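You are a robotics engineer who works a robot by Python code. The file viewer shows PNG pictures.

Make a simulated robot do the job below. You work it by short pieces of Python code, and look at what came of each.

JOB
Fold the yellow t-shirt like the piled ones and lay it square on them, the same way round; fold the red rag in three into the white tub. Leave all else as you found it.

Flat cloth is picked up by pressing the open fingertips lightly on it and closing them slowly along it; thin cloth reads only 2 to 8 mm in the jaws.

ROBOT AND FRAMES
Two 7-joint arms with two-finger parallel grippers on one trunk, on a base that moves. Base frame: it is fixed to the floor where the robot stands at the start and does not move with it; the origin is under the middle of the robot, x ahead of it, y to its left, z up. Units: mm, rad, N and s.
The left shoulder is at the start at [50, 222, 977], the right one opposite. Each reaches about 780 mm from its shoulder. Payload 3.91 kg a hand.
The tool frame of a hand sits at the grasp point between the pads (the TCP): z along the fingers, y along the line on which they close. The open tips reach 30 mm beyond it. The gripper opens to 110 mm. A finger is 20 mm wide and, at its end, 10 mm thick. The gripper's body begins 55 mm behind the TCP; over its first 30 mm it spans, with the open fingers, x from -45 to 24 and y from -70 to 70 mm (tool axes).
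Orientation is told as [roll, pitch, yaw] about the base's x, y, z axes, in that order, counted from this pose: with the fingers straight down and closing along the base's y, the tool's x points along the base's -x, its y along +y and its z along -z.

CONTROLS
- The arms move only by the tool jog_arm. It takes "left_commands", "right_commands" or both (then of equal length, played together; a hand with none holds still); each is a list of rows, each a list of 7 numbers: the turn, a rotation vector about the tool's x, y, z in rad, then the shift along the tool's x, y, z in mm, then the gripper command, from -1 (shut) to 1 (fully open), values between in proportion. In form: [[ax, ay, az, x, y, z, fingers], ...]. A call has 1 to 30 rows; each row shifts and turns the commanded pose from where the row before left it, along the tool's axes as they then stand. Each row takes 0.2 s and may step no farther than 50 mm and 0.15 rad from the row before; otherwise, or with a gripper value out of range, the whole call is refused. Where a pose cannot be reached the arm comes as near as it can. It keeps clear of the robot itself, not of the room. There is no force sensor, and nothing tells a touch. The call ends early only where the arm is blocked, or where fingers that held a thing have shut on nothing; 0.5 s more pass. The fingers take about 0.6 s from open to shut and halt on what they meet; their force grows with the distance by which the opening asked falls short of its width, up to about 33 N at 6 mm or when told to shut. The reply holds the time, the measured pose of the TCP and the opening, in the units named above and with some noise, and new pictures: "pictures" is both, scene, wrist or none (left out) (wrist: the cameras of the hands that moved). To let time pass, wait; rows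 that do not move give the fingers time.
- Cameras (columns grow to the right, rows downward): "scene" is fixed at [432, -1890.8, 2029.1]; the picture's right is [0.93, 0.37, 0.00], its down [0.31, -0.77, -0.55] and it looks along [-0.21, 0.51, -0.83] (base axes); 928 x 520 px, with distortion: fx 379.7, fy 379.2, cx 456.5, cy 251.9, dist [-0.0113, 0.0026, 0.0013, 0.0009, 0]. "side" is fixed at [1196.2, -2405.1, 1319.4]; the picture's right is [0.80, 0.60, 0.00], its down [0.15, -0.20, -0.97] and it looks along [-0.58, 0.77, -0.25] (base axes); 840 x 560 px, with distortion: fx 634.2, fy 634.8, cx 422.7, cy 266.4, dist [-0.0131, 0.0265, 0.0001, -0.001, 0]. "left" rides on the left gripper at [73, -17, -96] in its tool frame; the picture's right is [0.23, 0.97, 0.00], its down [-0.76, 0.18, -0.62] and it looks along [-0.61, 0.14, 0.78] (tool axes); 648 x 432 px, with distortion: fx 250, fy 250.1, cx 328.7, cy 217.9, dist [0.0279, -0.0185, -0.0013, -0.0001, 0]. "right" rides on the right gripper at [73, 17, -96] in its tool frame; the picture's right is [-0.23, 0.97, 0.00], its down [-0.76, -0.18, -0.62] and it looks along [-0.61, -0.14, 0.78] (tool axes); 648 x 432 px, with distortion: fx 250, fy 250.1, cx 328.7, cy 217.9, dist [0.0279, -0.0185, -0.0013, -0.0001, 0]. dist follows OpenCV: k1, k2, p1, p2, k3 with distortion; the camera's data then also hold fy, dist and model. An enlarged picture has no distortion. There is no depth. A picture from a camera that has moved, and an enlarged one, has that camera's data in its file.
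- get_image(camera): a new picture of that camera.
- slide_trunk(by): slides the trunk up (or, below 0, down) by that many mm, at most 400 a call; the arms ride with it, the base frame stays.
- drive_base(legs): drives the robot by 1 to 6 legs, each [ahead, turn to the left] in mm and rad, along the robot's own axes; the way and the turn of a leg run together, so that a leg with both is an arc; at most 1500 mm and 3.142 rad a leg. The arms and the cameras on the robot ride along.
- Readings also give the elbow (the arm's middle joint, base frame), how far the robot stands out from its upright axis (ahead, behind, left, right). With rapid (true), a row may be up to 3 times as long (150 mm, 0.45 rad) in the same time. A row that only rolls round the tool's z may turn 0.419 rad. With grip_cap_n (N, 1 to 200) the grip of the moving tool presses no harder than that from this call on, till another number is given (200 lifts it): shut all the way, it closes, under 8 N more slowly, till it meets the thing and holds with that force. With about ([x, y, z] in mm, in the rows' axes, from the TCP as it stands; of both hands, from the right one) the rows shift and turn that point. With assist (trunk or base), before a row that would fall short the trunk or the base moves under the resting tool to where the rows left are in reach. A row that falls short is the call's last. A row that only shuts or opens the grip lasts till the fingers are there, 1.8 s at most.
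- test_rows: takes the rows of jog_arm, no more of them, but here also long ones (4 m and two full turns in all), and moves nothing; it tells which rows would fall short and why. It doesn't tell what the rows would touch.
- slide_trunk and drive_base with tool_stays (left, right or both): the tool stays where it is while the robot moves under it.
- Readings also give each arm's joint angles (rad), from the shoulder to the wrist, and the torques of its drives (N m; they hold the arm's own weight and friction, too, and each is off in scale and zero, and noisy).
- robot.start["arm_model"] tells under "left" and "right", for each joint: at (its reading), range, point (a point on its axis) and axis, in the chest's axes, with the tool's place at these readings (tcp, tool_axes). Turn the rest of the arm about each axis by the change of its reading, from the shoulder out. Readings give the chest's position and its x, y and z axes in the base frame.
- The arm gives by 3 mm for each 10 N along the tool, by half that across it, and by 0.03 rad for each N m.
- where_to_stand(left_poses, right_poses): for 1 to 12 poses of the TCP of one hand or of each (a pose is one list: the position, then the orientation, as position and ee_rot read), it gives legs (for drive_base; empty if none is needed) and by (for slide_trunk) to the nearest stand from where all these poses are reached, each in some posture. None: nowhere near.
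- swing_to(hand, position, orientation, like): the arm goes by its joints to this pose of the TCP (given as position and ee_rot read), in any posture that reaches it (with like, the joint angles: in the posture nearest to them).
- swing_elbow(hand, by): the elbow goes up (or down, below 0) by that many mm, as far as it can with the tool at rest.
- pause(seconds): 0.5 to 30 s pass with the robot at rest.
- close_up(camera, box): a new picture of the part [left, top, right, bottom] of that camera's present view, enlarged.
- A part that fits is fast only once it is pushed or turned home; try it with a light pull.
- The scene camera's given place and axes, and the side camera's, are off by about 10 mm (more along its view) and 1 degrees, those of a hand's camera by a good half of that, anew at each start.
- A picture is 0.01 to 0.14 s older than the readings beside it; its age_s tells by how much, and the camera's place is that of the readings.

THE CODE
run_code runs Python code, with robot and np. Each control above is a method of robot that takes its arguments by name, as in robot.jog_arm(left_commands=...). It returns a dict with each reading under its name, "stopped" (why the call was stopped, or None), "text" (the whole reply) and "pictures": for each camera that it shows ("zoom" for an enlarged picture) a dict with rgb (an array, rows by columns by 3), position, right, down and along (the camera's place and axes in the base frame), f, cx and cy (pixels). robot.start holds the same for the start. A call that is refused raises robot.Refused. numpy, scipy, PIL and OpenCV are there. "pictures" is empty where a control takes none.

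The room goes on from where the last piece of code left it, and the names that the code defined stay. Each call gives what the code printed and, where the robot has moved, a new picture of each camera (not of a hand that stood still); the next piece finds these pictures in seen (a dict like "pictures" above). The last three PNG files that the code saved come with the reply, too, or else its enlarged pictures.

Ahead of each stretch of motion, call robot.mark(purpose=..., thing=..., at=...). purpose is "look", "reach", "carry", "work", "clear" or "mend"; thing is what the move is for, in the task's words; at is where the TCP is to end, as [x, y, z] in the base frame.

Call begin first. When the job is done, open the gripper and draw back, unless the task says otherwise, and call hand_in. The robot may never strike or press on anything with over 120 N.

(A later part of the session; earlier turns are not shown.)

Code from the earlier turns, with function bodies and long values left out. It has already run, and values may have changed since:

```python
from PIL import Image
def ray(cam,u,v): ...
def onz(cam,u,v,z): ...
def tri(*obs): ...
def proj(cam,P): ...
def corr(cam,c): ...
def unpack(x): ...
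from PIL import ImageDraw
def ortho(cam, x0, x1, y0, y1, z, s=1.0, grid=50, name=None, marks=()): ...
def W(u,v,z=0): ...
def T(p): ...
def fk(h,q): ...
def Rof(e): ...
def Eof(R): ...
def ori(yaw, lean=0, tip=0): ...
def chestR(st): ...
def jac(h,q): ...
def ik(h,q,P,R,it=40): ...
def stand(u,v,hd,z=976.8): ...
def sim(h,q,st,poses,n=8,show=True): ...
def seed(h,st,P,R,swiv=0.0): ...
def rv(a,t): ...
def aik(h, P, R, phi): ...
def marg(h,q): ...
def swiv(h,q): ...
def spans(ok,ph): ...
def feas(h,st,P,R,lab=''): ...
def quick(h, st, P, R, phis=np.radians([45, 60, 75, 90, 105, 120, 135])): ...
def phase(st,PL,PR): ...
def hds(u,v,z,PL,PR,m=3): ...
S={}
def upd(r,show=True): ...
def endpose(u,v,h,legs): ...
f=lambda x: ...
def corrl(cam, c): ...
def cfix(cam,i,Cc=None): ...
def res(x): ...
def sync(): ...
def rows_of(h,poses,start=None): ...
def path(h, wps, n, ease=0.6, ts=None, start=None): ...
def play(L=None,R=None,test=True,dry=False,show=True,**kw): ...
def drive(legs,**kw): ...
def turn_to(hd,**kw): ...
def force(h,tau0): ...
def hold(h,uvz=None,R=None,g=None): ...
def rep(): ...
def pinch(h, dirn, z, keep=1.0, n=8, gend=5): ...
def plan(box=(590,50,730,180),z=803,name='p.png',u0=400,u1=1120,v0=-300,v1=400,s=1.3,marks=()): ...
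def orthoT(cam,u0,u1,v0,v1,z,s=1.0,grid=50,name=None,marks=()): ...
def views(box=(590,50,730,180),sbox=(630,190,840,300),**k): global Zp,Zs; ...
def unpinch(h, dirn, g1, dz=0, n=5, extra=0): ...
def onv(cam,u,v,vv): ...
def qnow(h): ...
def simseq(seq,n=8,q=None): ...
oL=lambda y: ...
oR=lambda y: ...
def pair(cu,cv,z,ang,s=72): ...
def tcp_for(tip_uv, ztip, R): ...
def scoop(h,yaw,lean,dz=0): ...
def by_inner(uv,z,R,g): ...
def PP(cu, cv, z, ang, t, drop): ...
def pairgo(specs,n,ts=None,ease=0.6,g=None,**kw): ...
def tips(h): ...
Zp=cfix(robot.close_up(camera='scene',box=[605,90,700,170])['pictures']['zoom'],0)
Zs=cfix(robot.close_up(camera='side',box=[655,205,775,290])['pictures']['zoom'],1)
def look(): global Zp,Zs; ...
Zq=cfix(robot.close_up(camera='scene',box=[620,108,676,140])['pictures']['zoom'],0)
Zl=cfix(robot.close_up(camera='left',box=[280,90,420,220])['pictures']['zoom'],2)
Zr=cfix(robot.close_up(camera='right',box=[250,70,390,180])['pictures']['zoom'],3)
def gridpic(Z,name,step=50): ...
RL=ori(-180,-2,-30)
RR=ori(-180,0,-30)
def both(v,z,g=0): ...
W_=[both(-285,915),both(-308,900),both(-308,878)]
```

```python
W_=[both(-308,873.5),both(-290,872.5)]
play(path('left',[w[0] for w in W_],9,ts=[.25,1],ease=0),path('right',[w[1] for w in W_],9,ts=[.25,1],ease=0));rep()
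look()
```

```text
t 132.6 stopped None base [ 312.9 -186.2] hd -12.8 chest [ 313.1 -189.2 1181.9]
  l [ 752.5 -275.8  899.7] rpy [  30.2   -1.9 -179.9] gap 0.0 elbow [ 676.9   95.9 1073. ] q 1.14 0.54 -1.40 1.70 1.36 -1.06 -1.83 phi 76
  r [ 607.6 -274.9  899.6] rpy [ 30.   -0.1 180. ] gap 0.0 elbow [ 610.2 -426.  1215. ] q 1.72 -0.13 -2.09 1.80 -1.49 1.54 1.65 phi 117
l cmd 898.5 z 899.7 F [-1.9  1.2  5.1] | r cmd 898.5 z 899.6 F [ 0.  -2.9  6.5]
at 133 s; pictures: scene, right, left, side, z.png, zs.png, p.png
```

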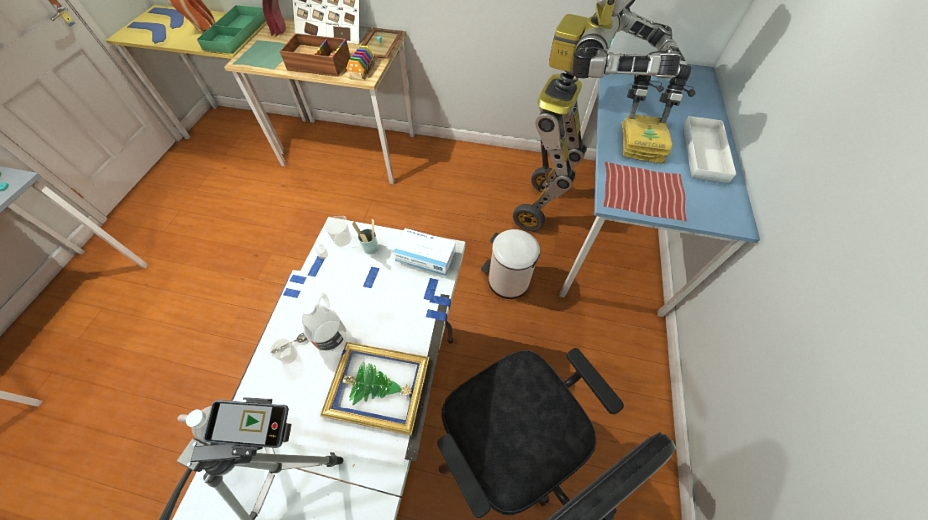

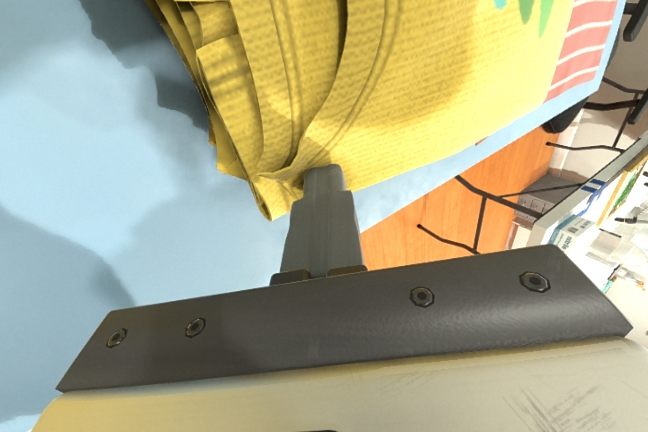

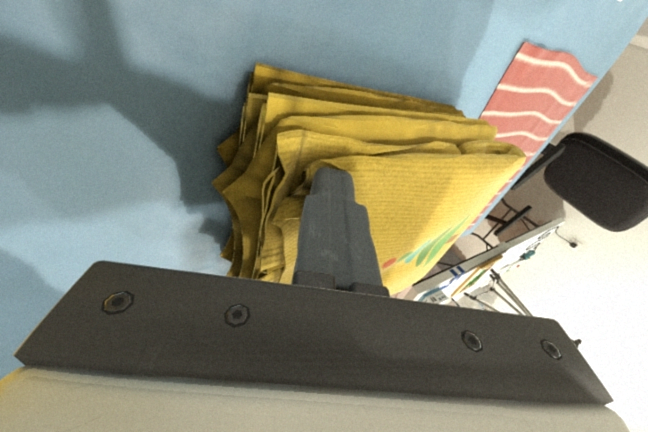

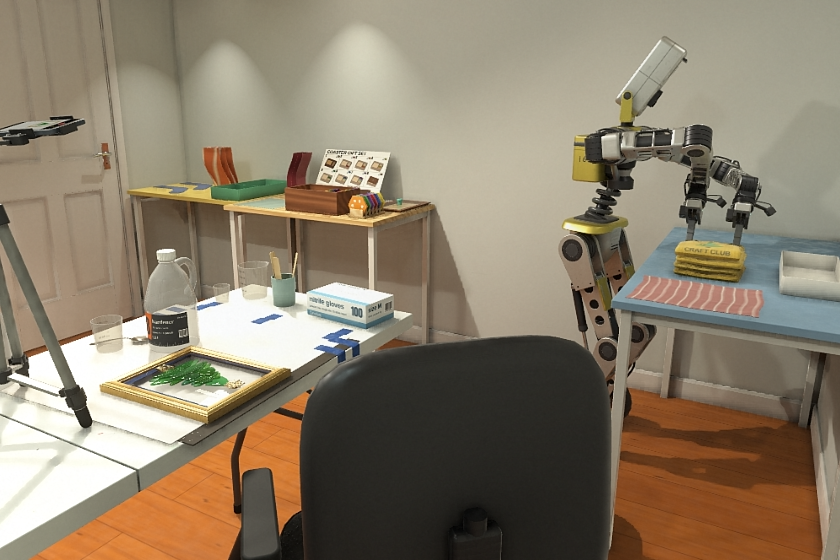

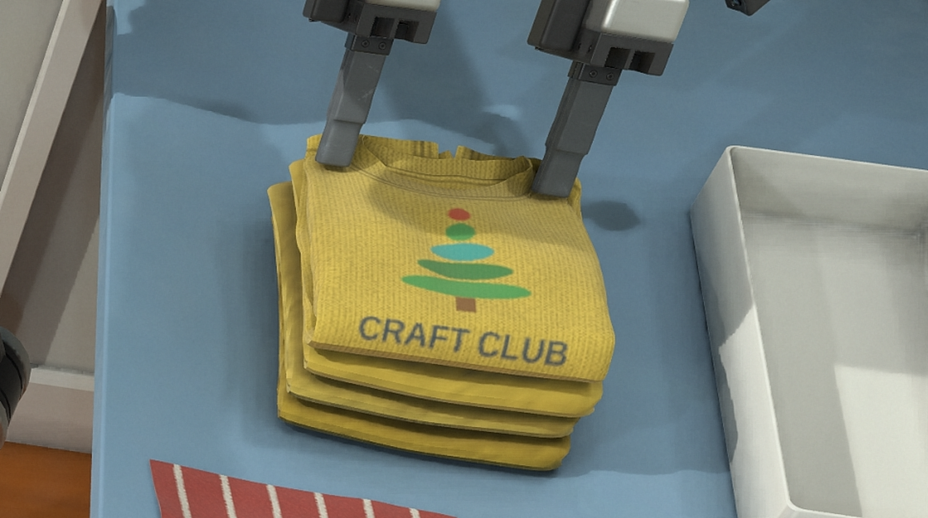

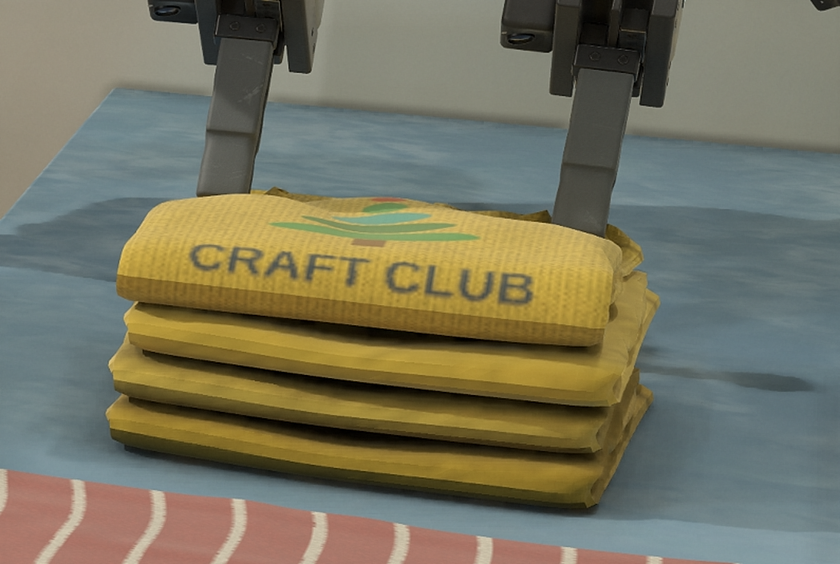

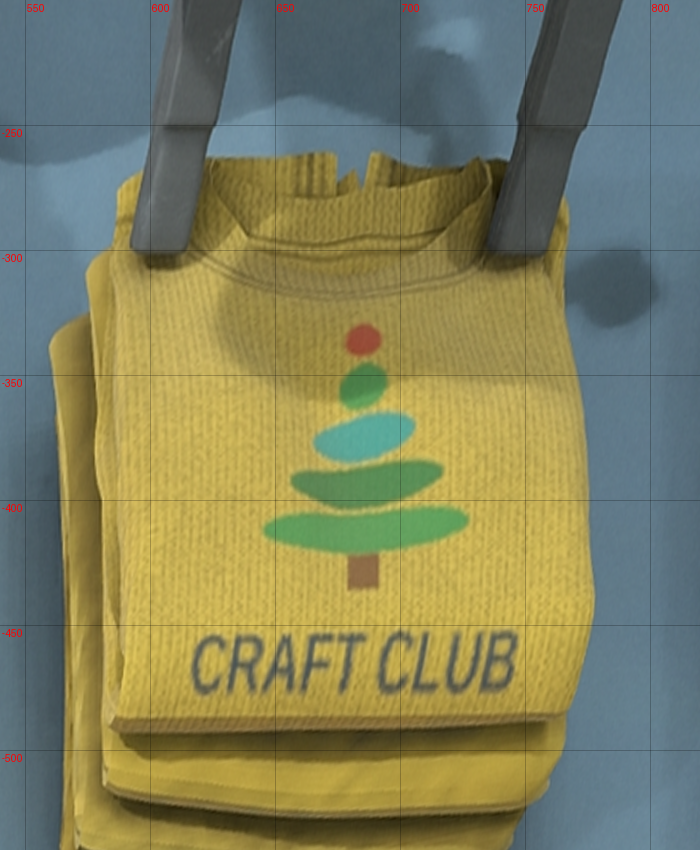

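```python
W_=[both(-281,872.5),both(-274,878),both(-272,900),both(-290,945)]
ts=[.35,.52,.72,1]
play(path('left',[w[0] for w in W_],12,ts=ts,ease=0),path('right',[w[1] for w in W_],12,ts=ts,ease=0))
look()
```

```text
t 135.7 stopped None base [ 312.9 -186.2] hd -12.8 chest [ 313.5 -189.3 1180.7]
  l [ 753.  -276.   970.8] rpy [  29.9   -2.1 -179.9] gap 0.0 elbow [ 688.3   97.2 1108. ] q 1.28 0.55 -1.35 1.76 1.47 -1.17 -1.76 phi 77
  r [ 607.8 -274.5  971.4] rpy [  29.8   -0.1 -179.9] gap 0.0 elbow [ 601.7 -441.9 1257. ] q 1.86 -0.07 -1.94 1.87 -1.36 1.64 1.61 phi 117
at 136 s; pictures: scene, right, left, side, z.png, zs.png, p.png
```

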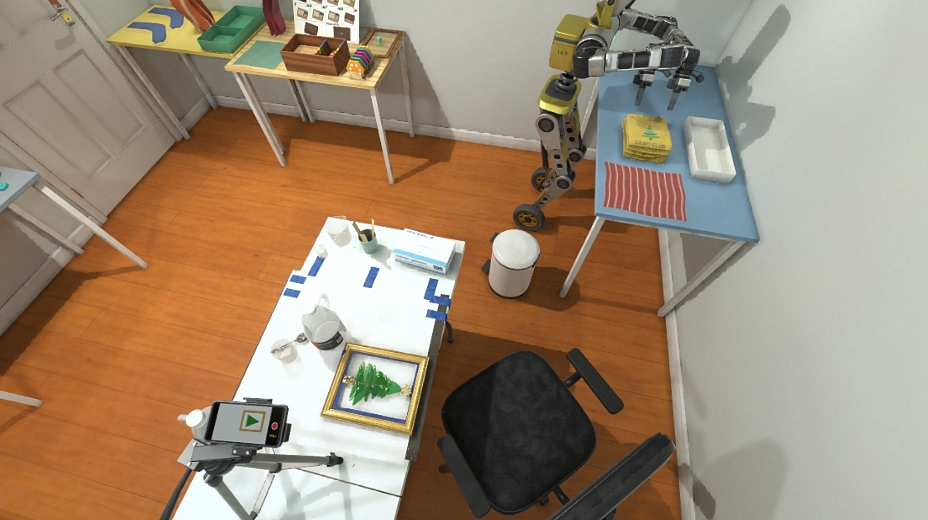

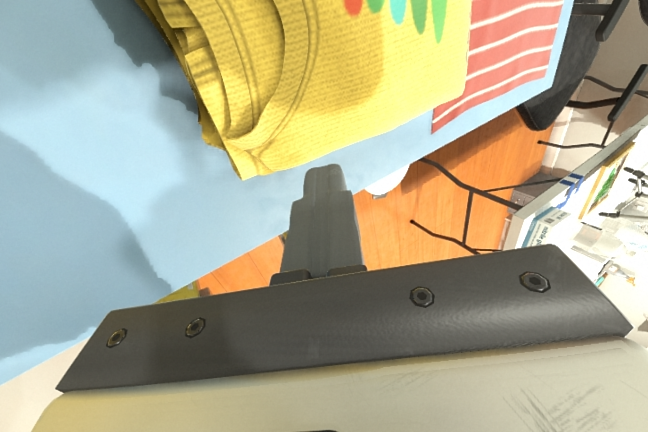

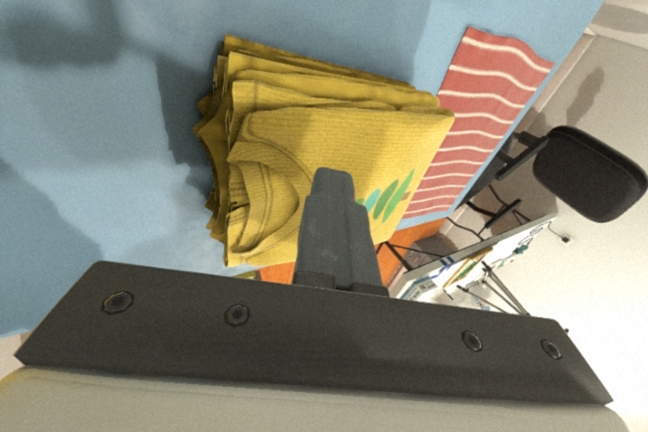

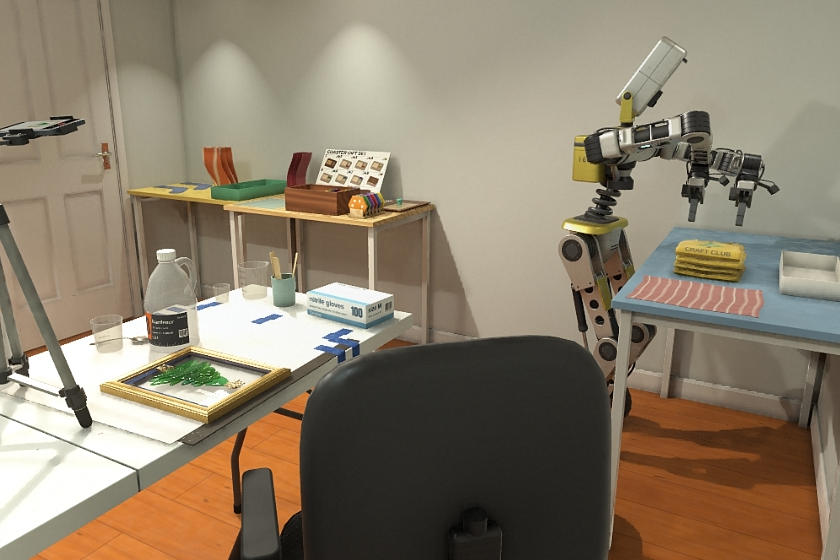

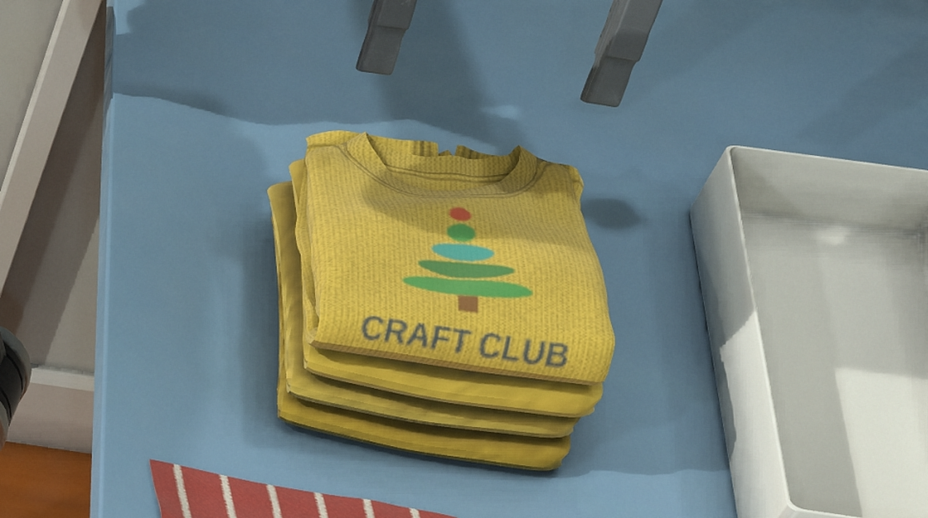

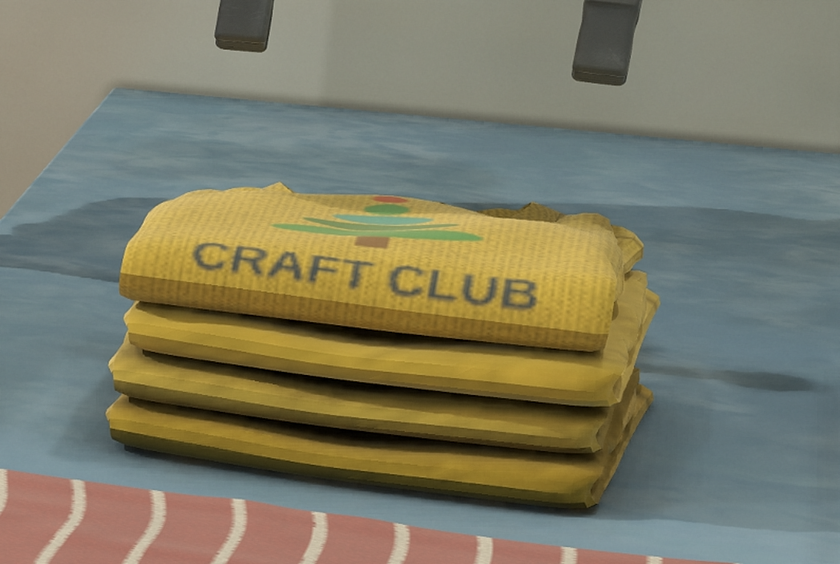

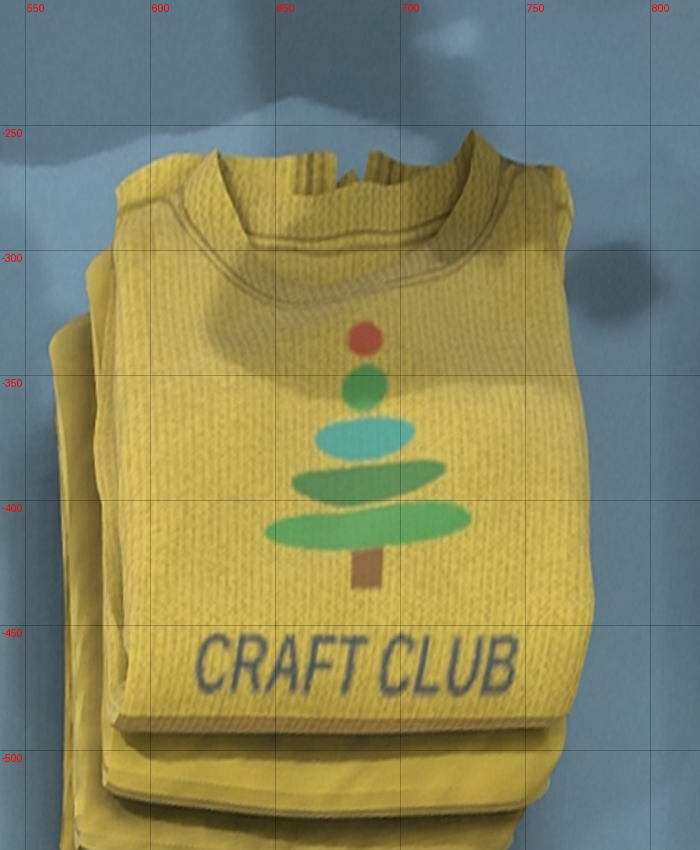

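```python
for nm,a,b in(('fold N',(314,338),(121,279)),('fold F',(603,379),(610,333)),('star',(460,214),(391,198)),('trunk',(468,303),(372,241)),('C left',(363,329),(193,256)),('B right',(567,357),(537,295)),('colN',(365,133),(281,182)),('colF',(519,145),(530,203))):
    p,e=tri((Zp,*a),(Zs,*b));print(nm,T(p),e)
cl=cfix(robot.get_image(camera='left')['pictures']['left'],2);cr=cfix(robot.get_image(camera='right')['pictures']['right'],3)
orthoT(cl,540,820,-540,-200,875,2.2,name='pl.png');orthoT(cr,540,820,-540,-200,875,2.2,name='pr.png')
Zc2=cfix(robot.close_up(camera='scene',box=[590,105,750,235])['pictures']['zoom'],0)
orthoT(Zc2,460,1100,-860,-150,803,1.3,name='p.png')
```

```text
fold N [ 589.5 -477.1  874.4] [0.6, 0.6]
fold F [ 772.2 -472.7  872.4] [0.6, 0.6]
star [ 679.2 -357.4  895.8] [0.5, 0.5]
trunk [ 680.2 -446.1  894.5] [0.1, 0.1]
C left [ 616.  -477.3  887.1] [0.2, 0.2]
B right [ 744.4 -472.2  884.6] [0.4, 0.4]
colN [ 627.  -259.7  879.3] [0.4, 0.4]
colF [ 729.1 -251.4  879.7] [0.3, 0.3]
at 136 s; pictures: pl.png, pr.png, p.png
```

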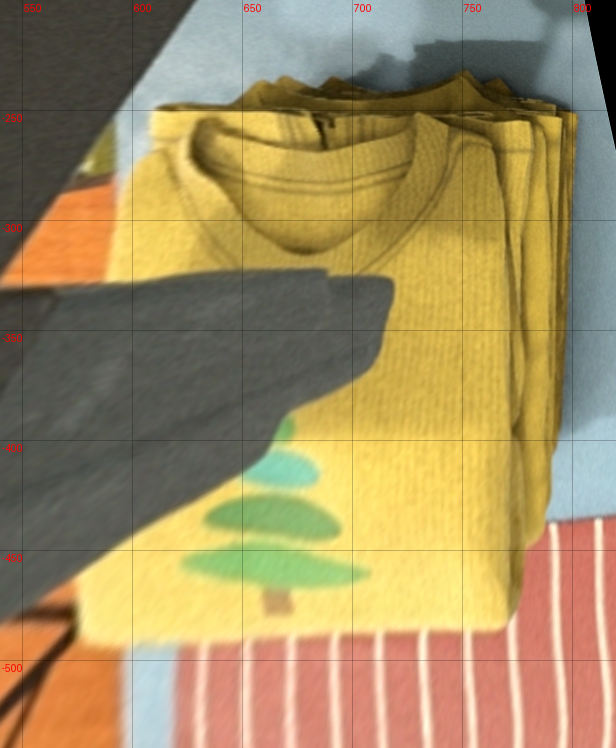

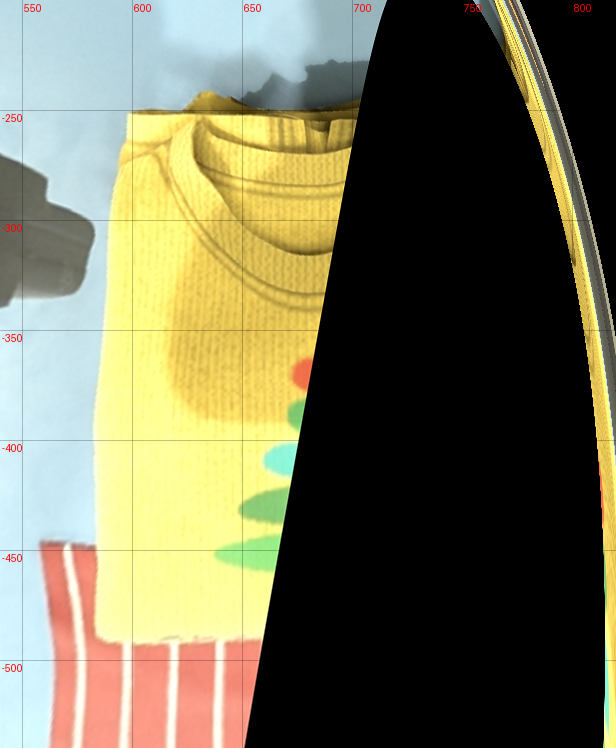

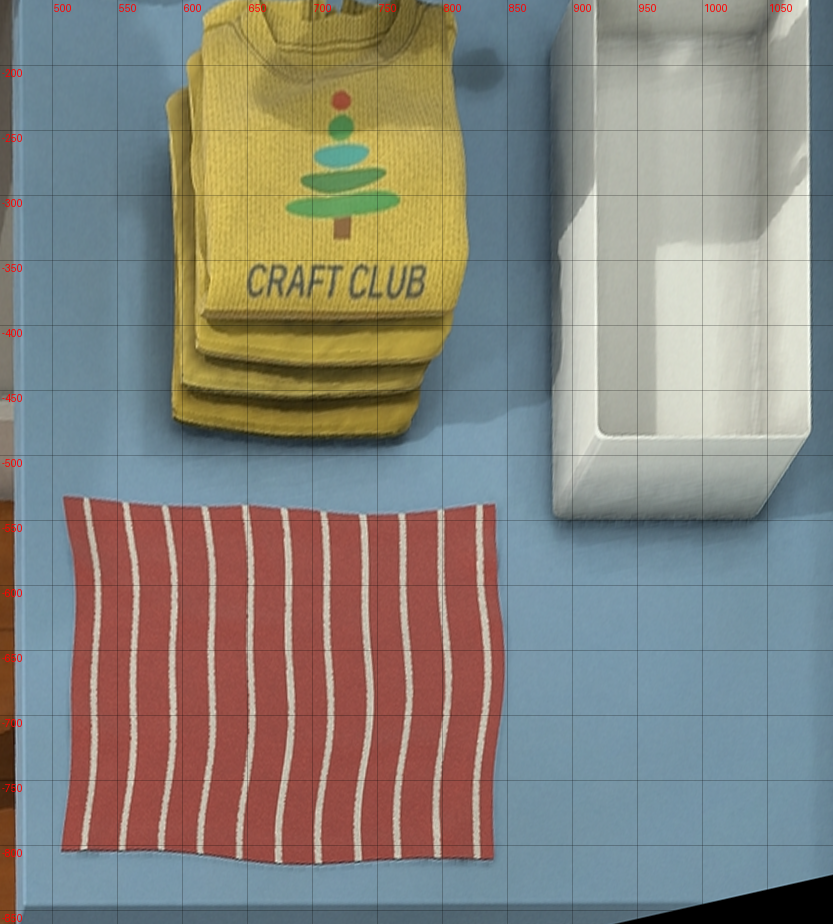

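```python
robot.mark(purpose='work',thing='yellow t-shirt',at=W(681,-458,902).tolist())
R90=ori(-90)
Lp=path('left',[((735,-315,968),ori(-150,0,-15),25),((684,-380,945),R90,60),((681,-385,907),R90,60)],21,ts=[.3,.78,1],ease=0.3)
Rp=path('right',[((600,-420,985),ori(-150,0,-15),15),((590,-600,985),R90,34),((590,-620,985),R90,34)],21,ts=[.3,.78,1],ease=0.3)
r=play(Lp,Rp)
if r and not r['stopped'] and S['left_position'][2]<911:
    play(path('left',[((681,-385,930),None,None),((681,-420,940),None,None),((681,-457,930),None,None),((681,-457,902),None,None)],12,ts=[.22,.48,.72,1],ease=0.2))
    robot.mark(purpose='clear',thing='yellow t-shirt',at=W(670,-440,985).tolist())
    play(path('left',[((681,-457,935),None,None),((665,-440,985),None,34)],7))
look()
```

```text
t 140.3 stopped None base [ 312.9 -186.2] hd -12.8 chest [ 313.3 -189.3 1181.7]
  l [ 680.8 -385.6  908. ] rpy [  0.   -0.1 -90.2] gap 59.9 elbow [ 672.1  -96.6 1096. ] q 1.27 -0.12 -1.48 1.29 1.25 -1.60 0.03 phi 74
  r [ 589.7 -619.4  985.6] rpy [  0.    0.1 -90.2] gap 34.0 elbow [ 318.9 -713.7 1208. ] q 2.09 1.38 -2.17 2.03 -1.52 1.45 -1.16 phi 97
TEST: left hand would fall short: row 12 (row 12: joint 2 at its end (1 is at the shoulder); short by 9.0 mm and 0.0 rad; the last pose is in reach with the trunk moved by -50.0 mm; with assist the robot looks for a place from which the rows are in reach)
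t 142.2 stopped None base [ 312.9 -186.2] hd -12.8 chest [ 313.5 -189.2 1181.8]
  l [ 664.9 -440.5  985.4] rpy [  0.1   0.  -90.2] gap 33.7 elbow [ 651.3 -154.1 1142. ] q 1.41 -0.33 -1.39 1.08 1.32 -1.70 0.02 phi 74
  r [ 589.8 -619.6  985.5] rpy [  0.    0.1 -90.2] gap 34.0 elbow [ 318.9 -713.7 1209. ] q 2.09 1.38 -2.17 2.03 -1.52 1.45 -1.16 phi 97
at 142 s; pictures: scene, right, left, side, z.png, zs.png, p.png
```

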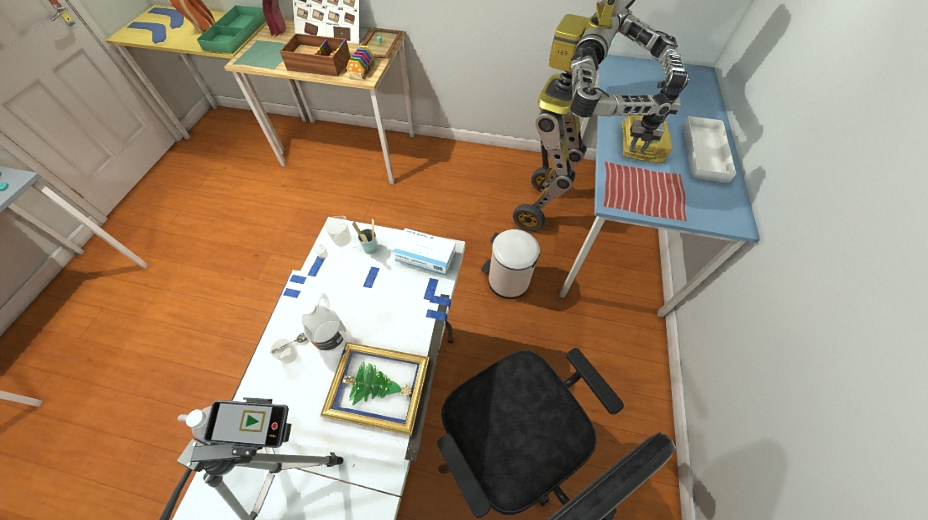

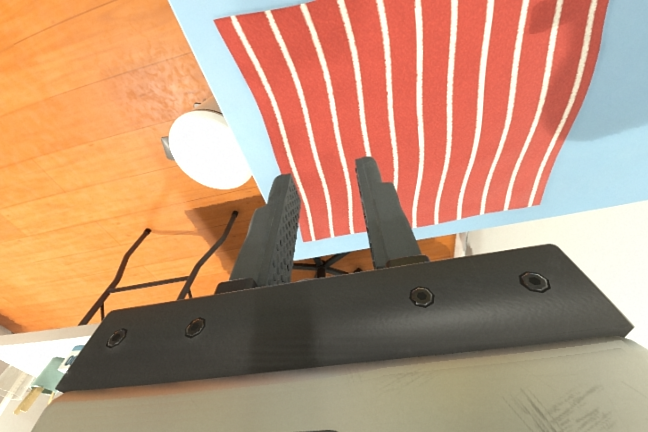

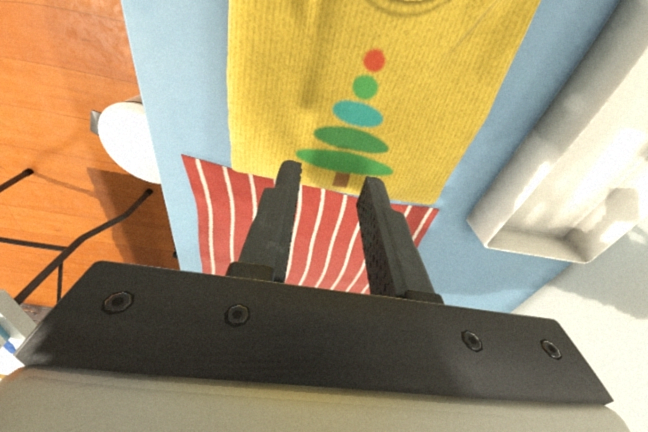

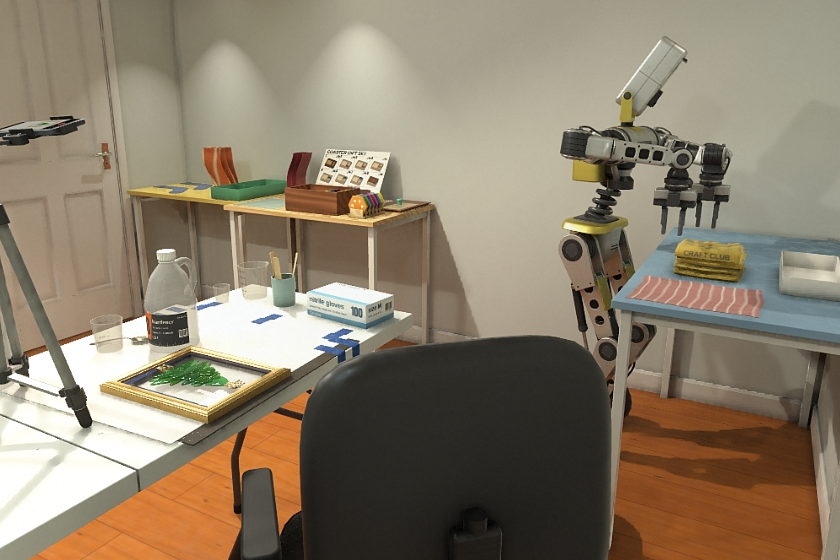

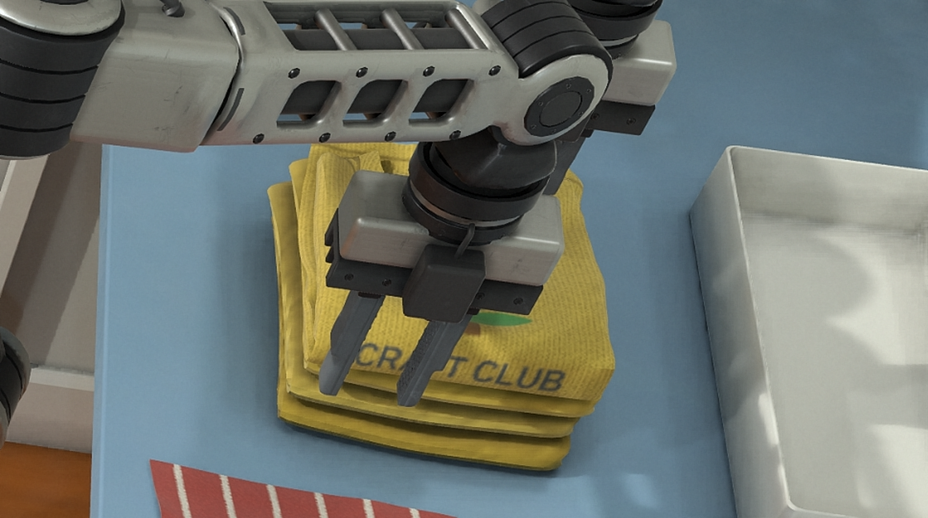

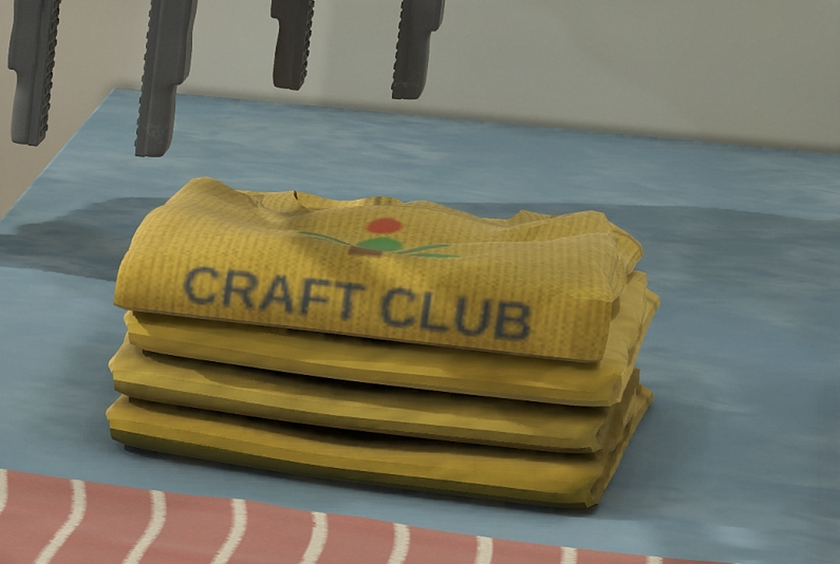

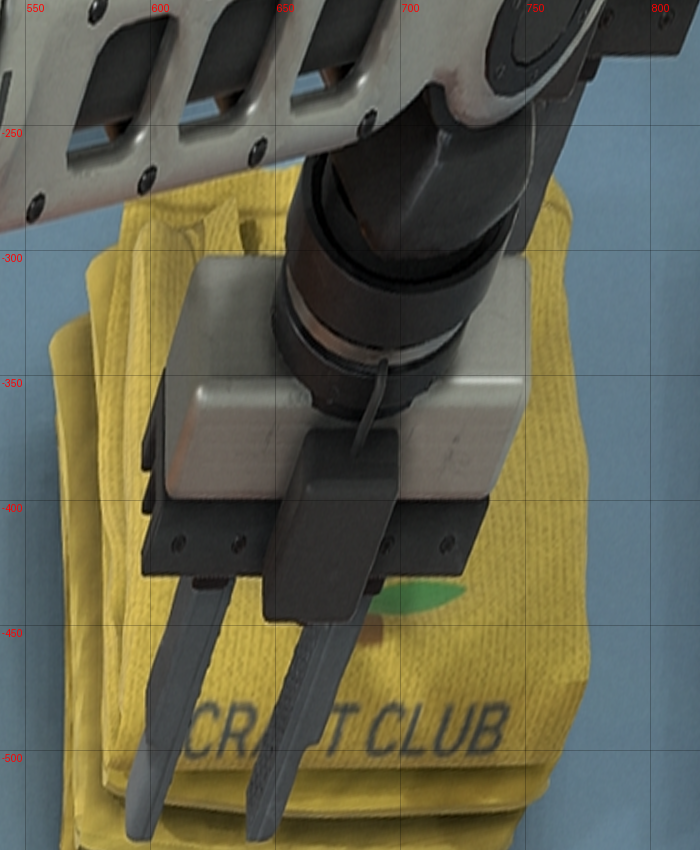

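```python
Zl=cfix(robot.close_up(camera='left',box=[200,0,560,230])['pictures']['zoom'],2)
gridpic(Zl,'zl.png');gridpic(Zs,'zs.png')
cl=cfix(robot.get_image(camera='left')['pictures']['left'],2)
orthoT(cl,540,820,-540,-200,885,2.2,name='pl.png')
print('star',T(tri((cl,374,61),(Zs,384,226))[0]),'trunk',T(tri((cl,341,180),(Zs,364,251))[0]))
for vv in(-290,-320,-350,-380):print(onv(Zs,200,178,vv),onv(Zs,590,211,vv))
```

```text
star [ 680.5 -384.3  889.2] trunk [ 680.2 -469.1  895. ]
[ 596.3 -290.   883.5] [ 754.2 -290.   886. ]
[ 599.3 -320.   889.3] [ 755.1 -320.   891.8]
[ 602.3 -350.   895.2] [ 756.  -350.   897.6]
[ 605.3 -380.   901. ] [ 756.9 -380.   903.4]
at 142 s; pictures: zl.png, zs.png, pl.png
```

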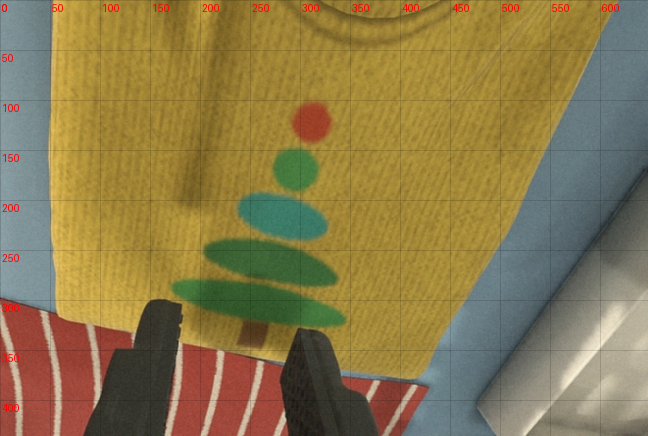

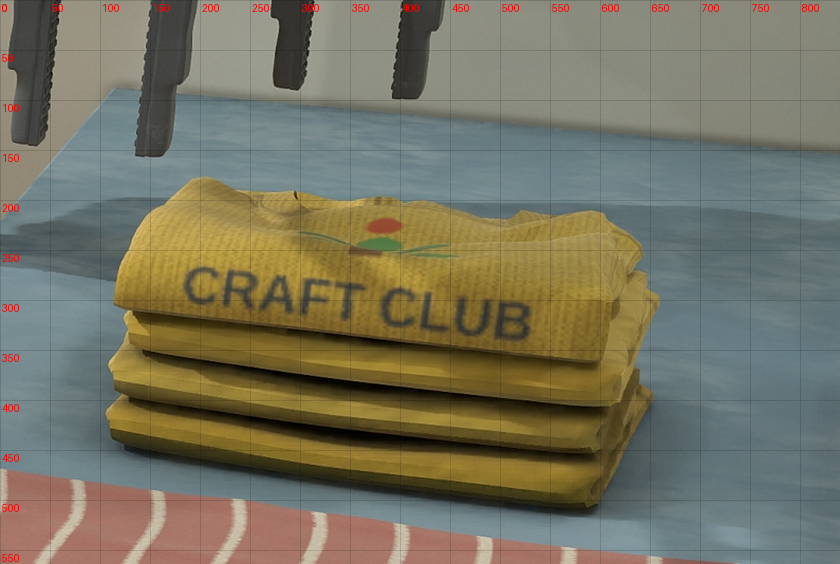

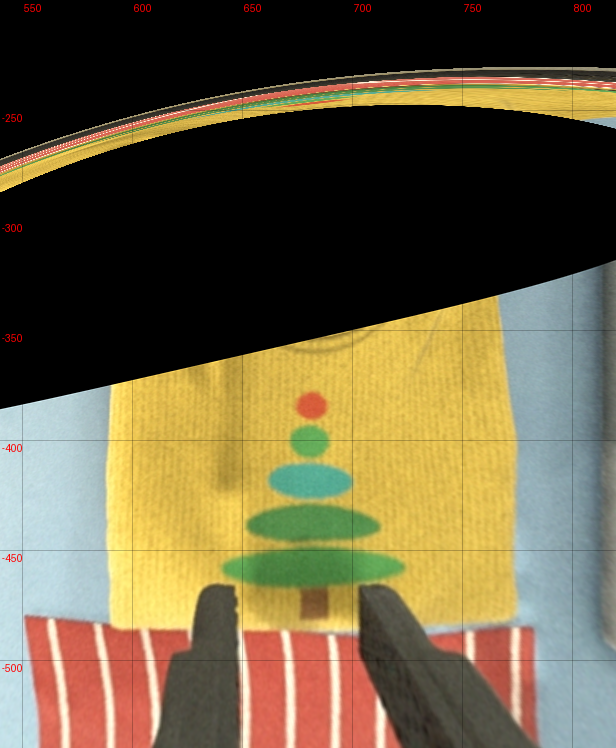

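```python
robot.mark(purpose='mend',thing='yellow t-shirt',at=W(680,-285,899).tolist())
play(path('left',[((676,-360,972),None,100),((680,-322,945),None,110)],10))
cl=cfix(robot.get_image(camera='left')['pictures']['left'],2)
orthoT(cl,540,820,-440,-200,882,3,name='pl.png')
Zs=cfix(robot.close_up(camera='side',box=[660,215,770,290])['pictures']['zoom'],1);gridpic(Zs,'zs.png')
```

```text
t 144.5 stopped None base [ 312.9 -186.2] hd -12.8 chest [ 313.5 -189.1 1181.3]
  l [ 680.2 -322.3  945.8] rpy [  0.1  -0.1 -90.1] gap 109.5 elbow [ 693.4  -36.1 1105. ] q 1.30 0.10 -1.42 1.60 1.30 -1.70 0.11 phi 74
  r [ 589.8 -619.5  985.7] rpy [  0.    0.  -90.2] gap 34.0 elbow [ 318.9 -713.7 1208. ] q 2.10 1.38 -2.17 2.03 -1.52 1.45 -1.16 phi 97
at 145 s; pictures: scene, left, side, pl.png, zs.png
```

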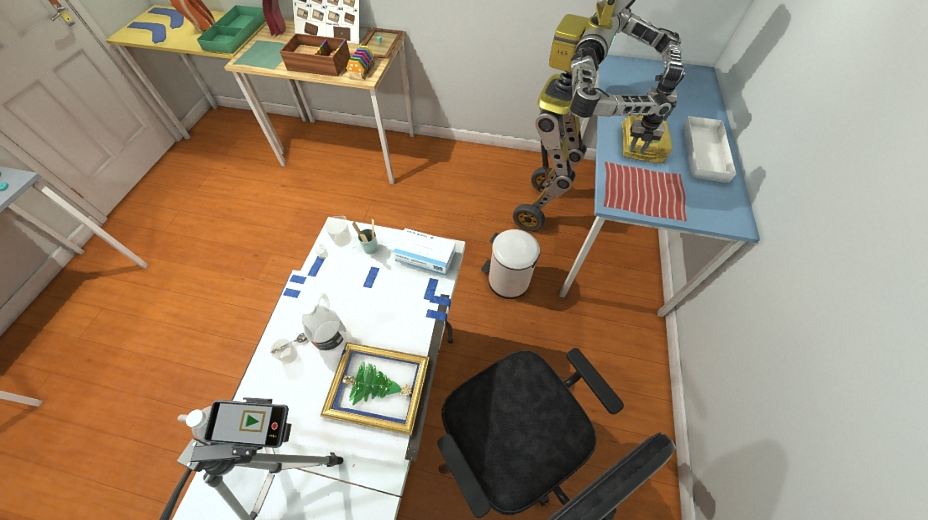

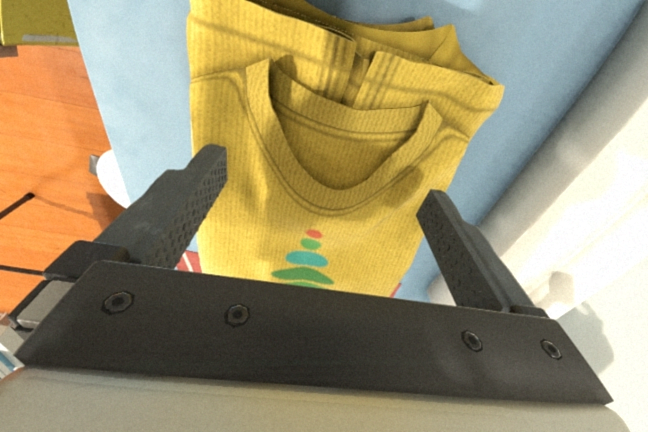

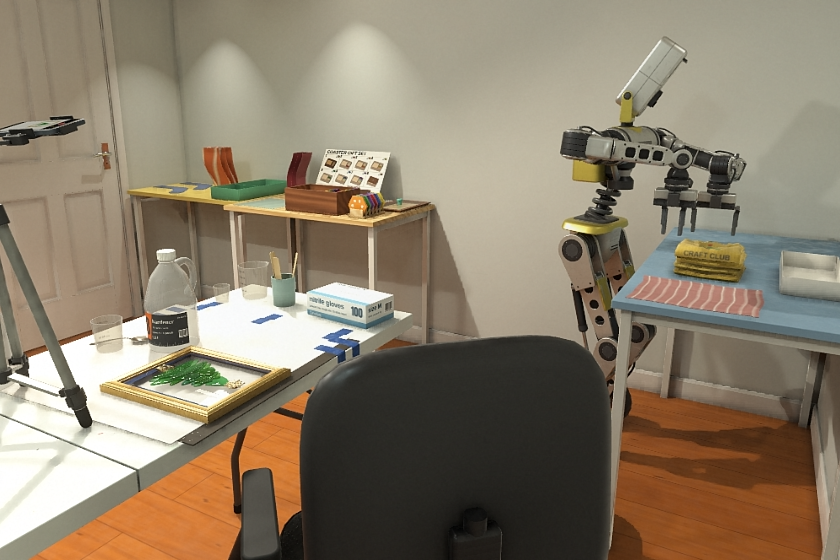

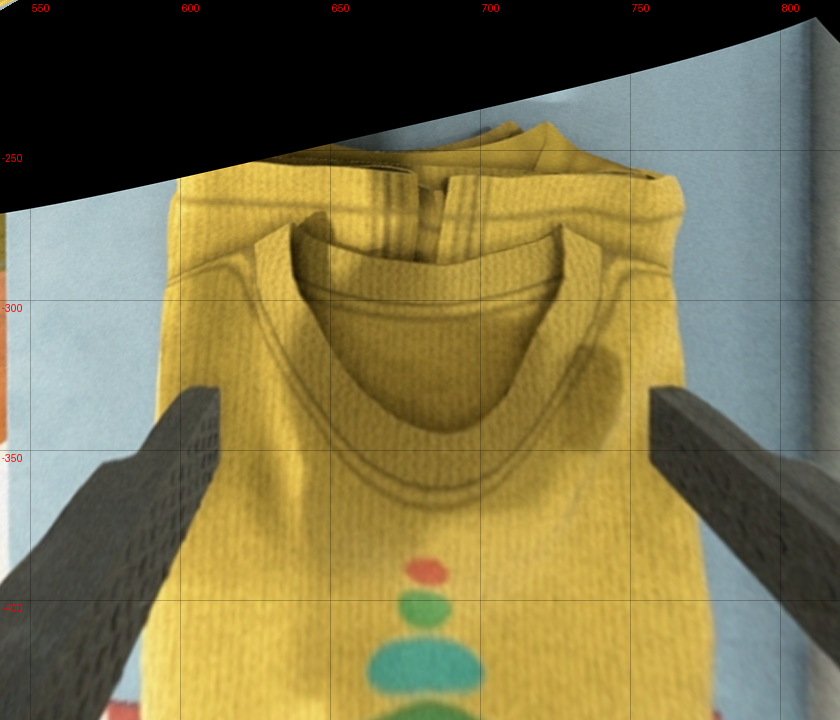

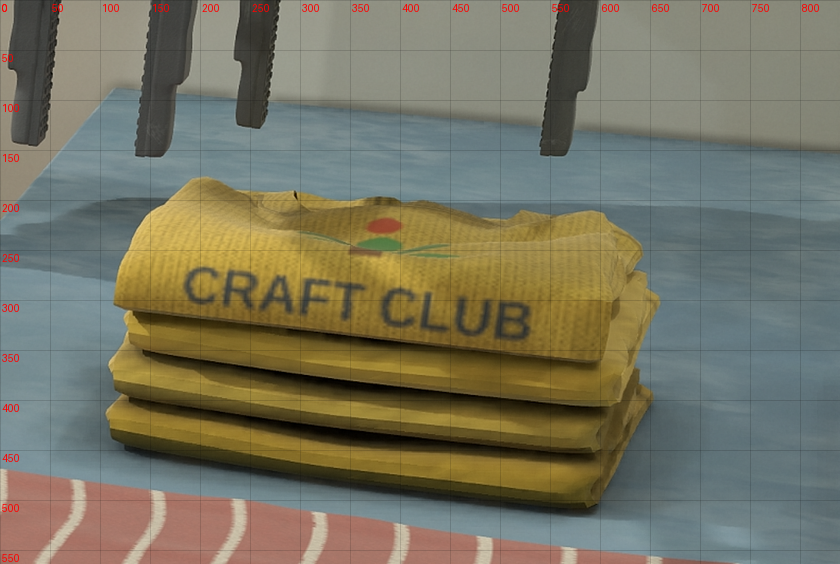

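```python
play(path('left',[((681,-309,925),None,None),((681,-308,906),None,None)],6),show=False)
t0={h:np.array(S[h+'_joint torques']) for h in('left','right')}
play(path('left',[((681,-308,900),None,None)],2),show=False,test=False);rep()
zm=S['left_position'][2];zc_=zm-1.2 if zm>900.6 else 898.5
play(path('left',[((681,-308,zc_),None,None),((681,-280,zc_-0.5),None,None)],10,ts=[.12,1],ease=0));rep()
cl=cfix(robot.get_image(camera='left')['pictures']['left'],2)
orthoT(cl,540,820,-440,-200,875,3,name='pl.png')
Zs=cfix(robot.close_up(camera='side',box=[660,215,770,290])['pictures']['zoom'],1);gridpic(Zs,'zs.png')
```

```text
l cmd 900.0 z 901.5 F [ 0.4 -0.1  1.1] | r cmd 985.0 z 985.6 F [-0.2 -0.7 -0.1]
t 149.1 stopped None base [ 312.9 -186.2] hd -12.8 chest [ 313.4 -189.2 1181.3]
  l [ 680.8 -280.5  900.9] rpy [  0.1  -0.1 -90.1] gap 109.5 elbow [ 690.9    7.8 1080. ] q 1.21 0.24 -1.47 1.72 1.23 -1.63 0.10 phi 75
  r [ 589.8 -619.6  985.6] rpy [  0.    0.1 -90.2] gap 34.0 elbow [ 318.9 -713.7 1208. ] q 2.10 1.38 -2.17 2.03 -1.52 1.45 -1.16 phi 97
l cmd 899.8 z 900.9 F [ 0.4 -1.   0.9] | r cmd 985.0 z 985.6 F [ 0.5 -0.2 -0.8]
at 149 s; pictures: scene, left, side, pl.png, zs.png
```

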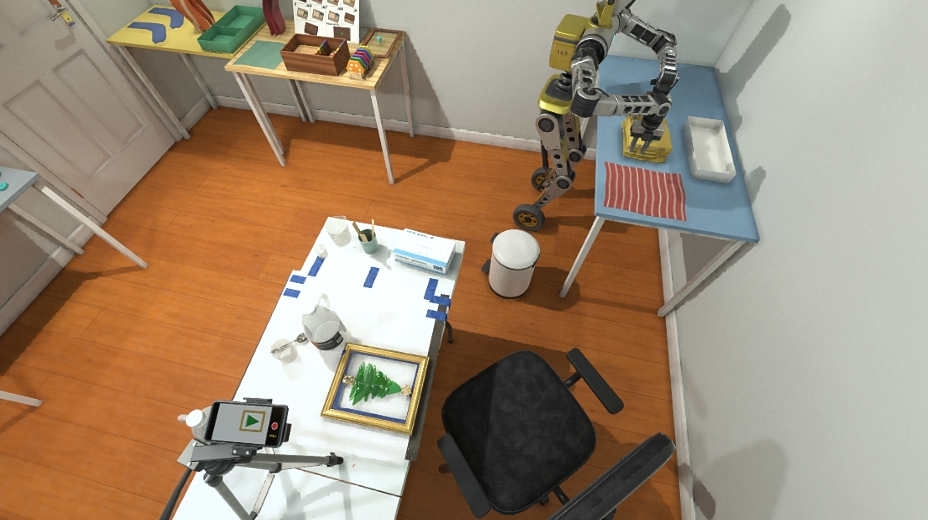

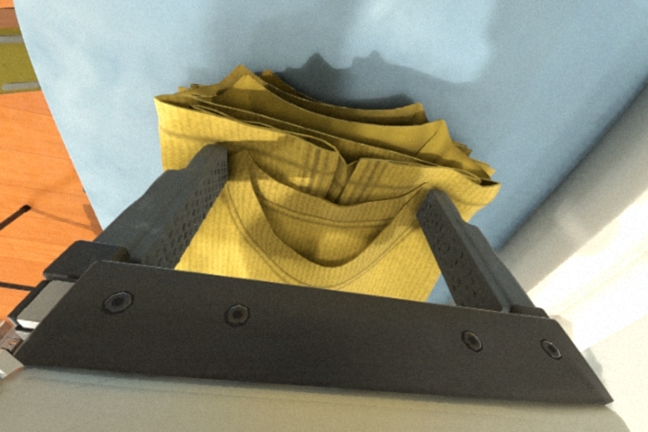

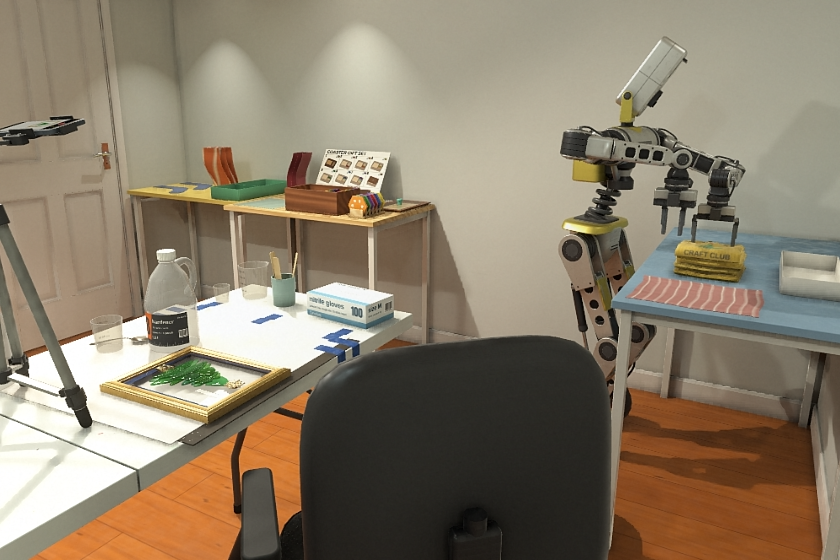

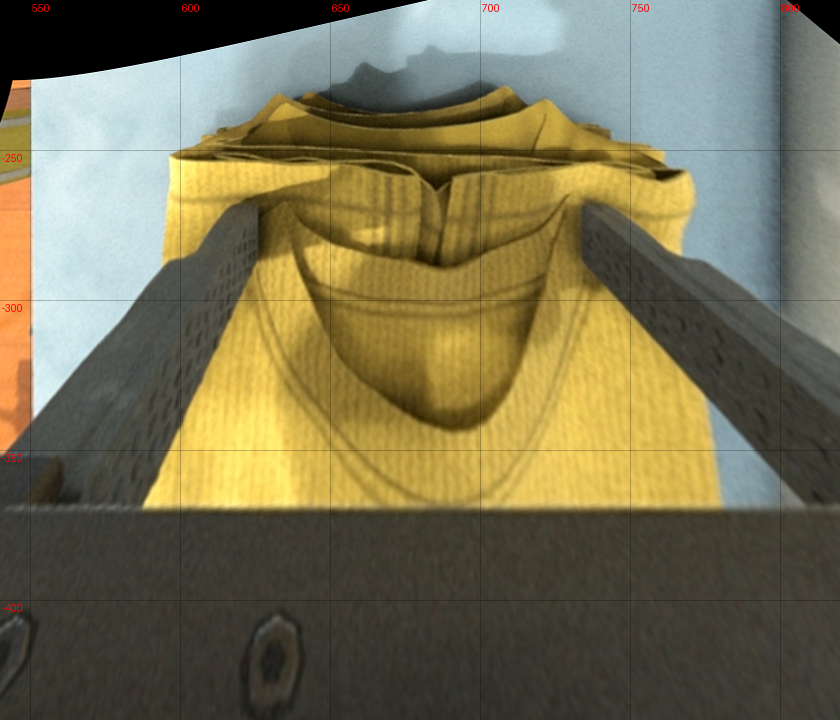

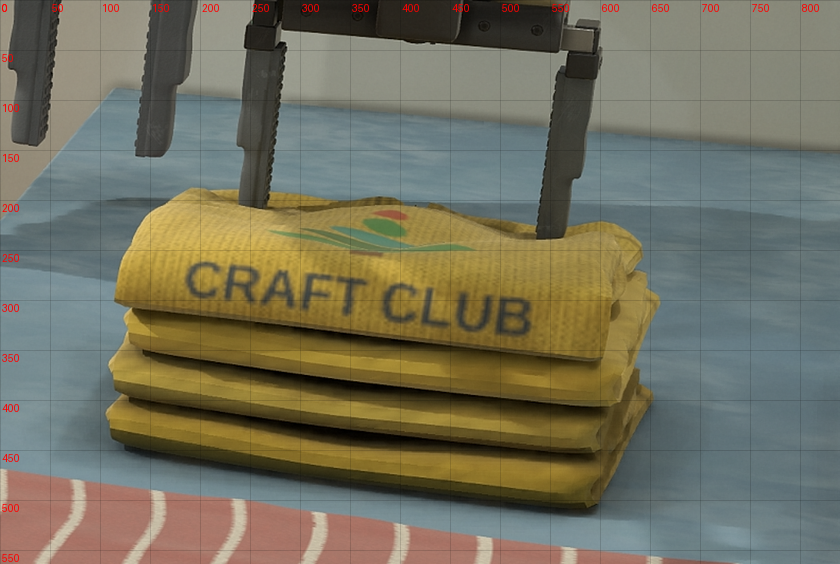

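```python
play(path('left',[((681,-280,922),None,None),((681,-292,931),None,None),((681,-304,922),None,None),((681,-304,903),None,None),((681,-304,896.5),None,None)],12,ts=[.22,.4,.58,.82,1],ease=0),show=False);rep()
play(path('left',[((681,-282,896),None,None)],8,ease=0));rep()
cl=cfix(robot.get_image(camera='left')['pictures']['left'],2)
orthoT(cl,540,820,-440,-200,875,3,name='pl.png')
Zs=cfix(robot.close_up(camera='side',box=[660,215,770,290])['pictures']['zoom'],1);gridpic(Zs,'zs.png')
```

```text
l cmd 896.5 z 899.8 F [0.  1.5 7.3] | r cmd 985.0 z 985.8 F [-0.6 -0.6  1.7]
t 153.8 stopped None base [ 312.9 -186.2] hd -12.8 chest [ 313.3 -189.5 1182.5]
  l [ 680.8 -284.4  899.2] rpy [  0.2  -0.5 -90.2] gap 109.5 elbow [ 690.6    5.8 1082. ] q 1.22 0.24 -1.48 1.71 1.22 -1.61 0.10 phi 75
  r [ 589.7 -619.7  985.8] rpy [  0.    0.1 -90.2] gap 34.0 elbow [ 318.9 -713.7 1209. ] q 2.09 1.38 -2.17 2.03 -1.52 1.45 -1.16 phi 97
l cmd 896.0 z 899.2 F [ 0.8 -3.9  5.8] | r cmd 985.0 z 985.8 F [-1.8 -1.5  2.8]
at 154 s; pictures: scene, left, side, pl.png, zs.png
```

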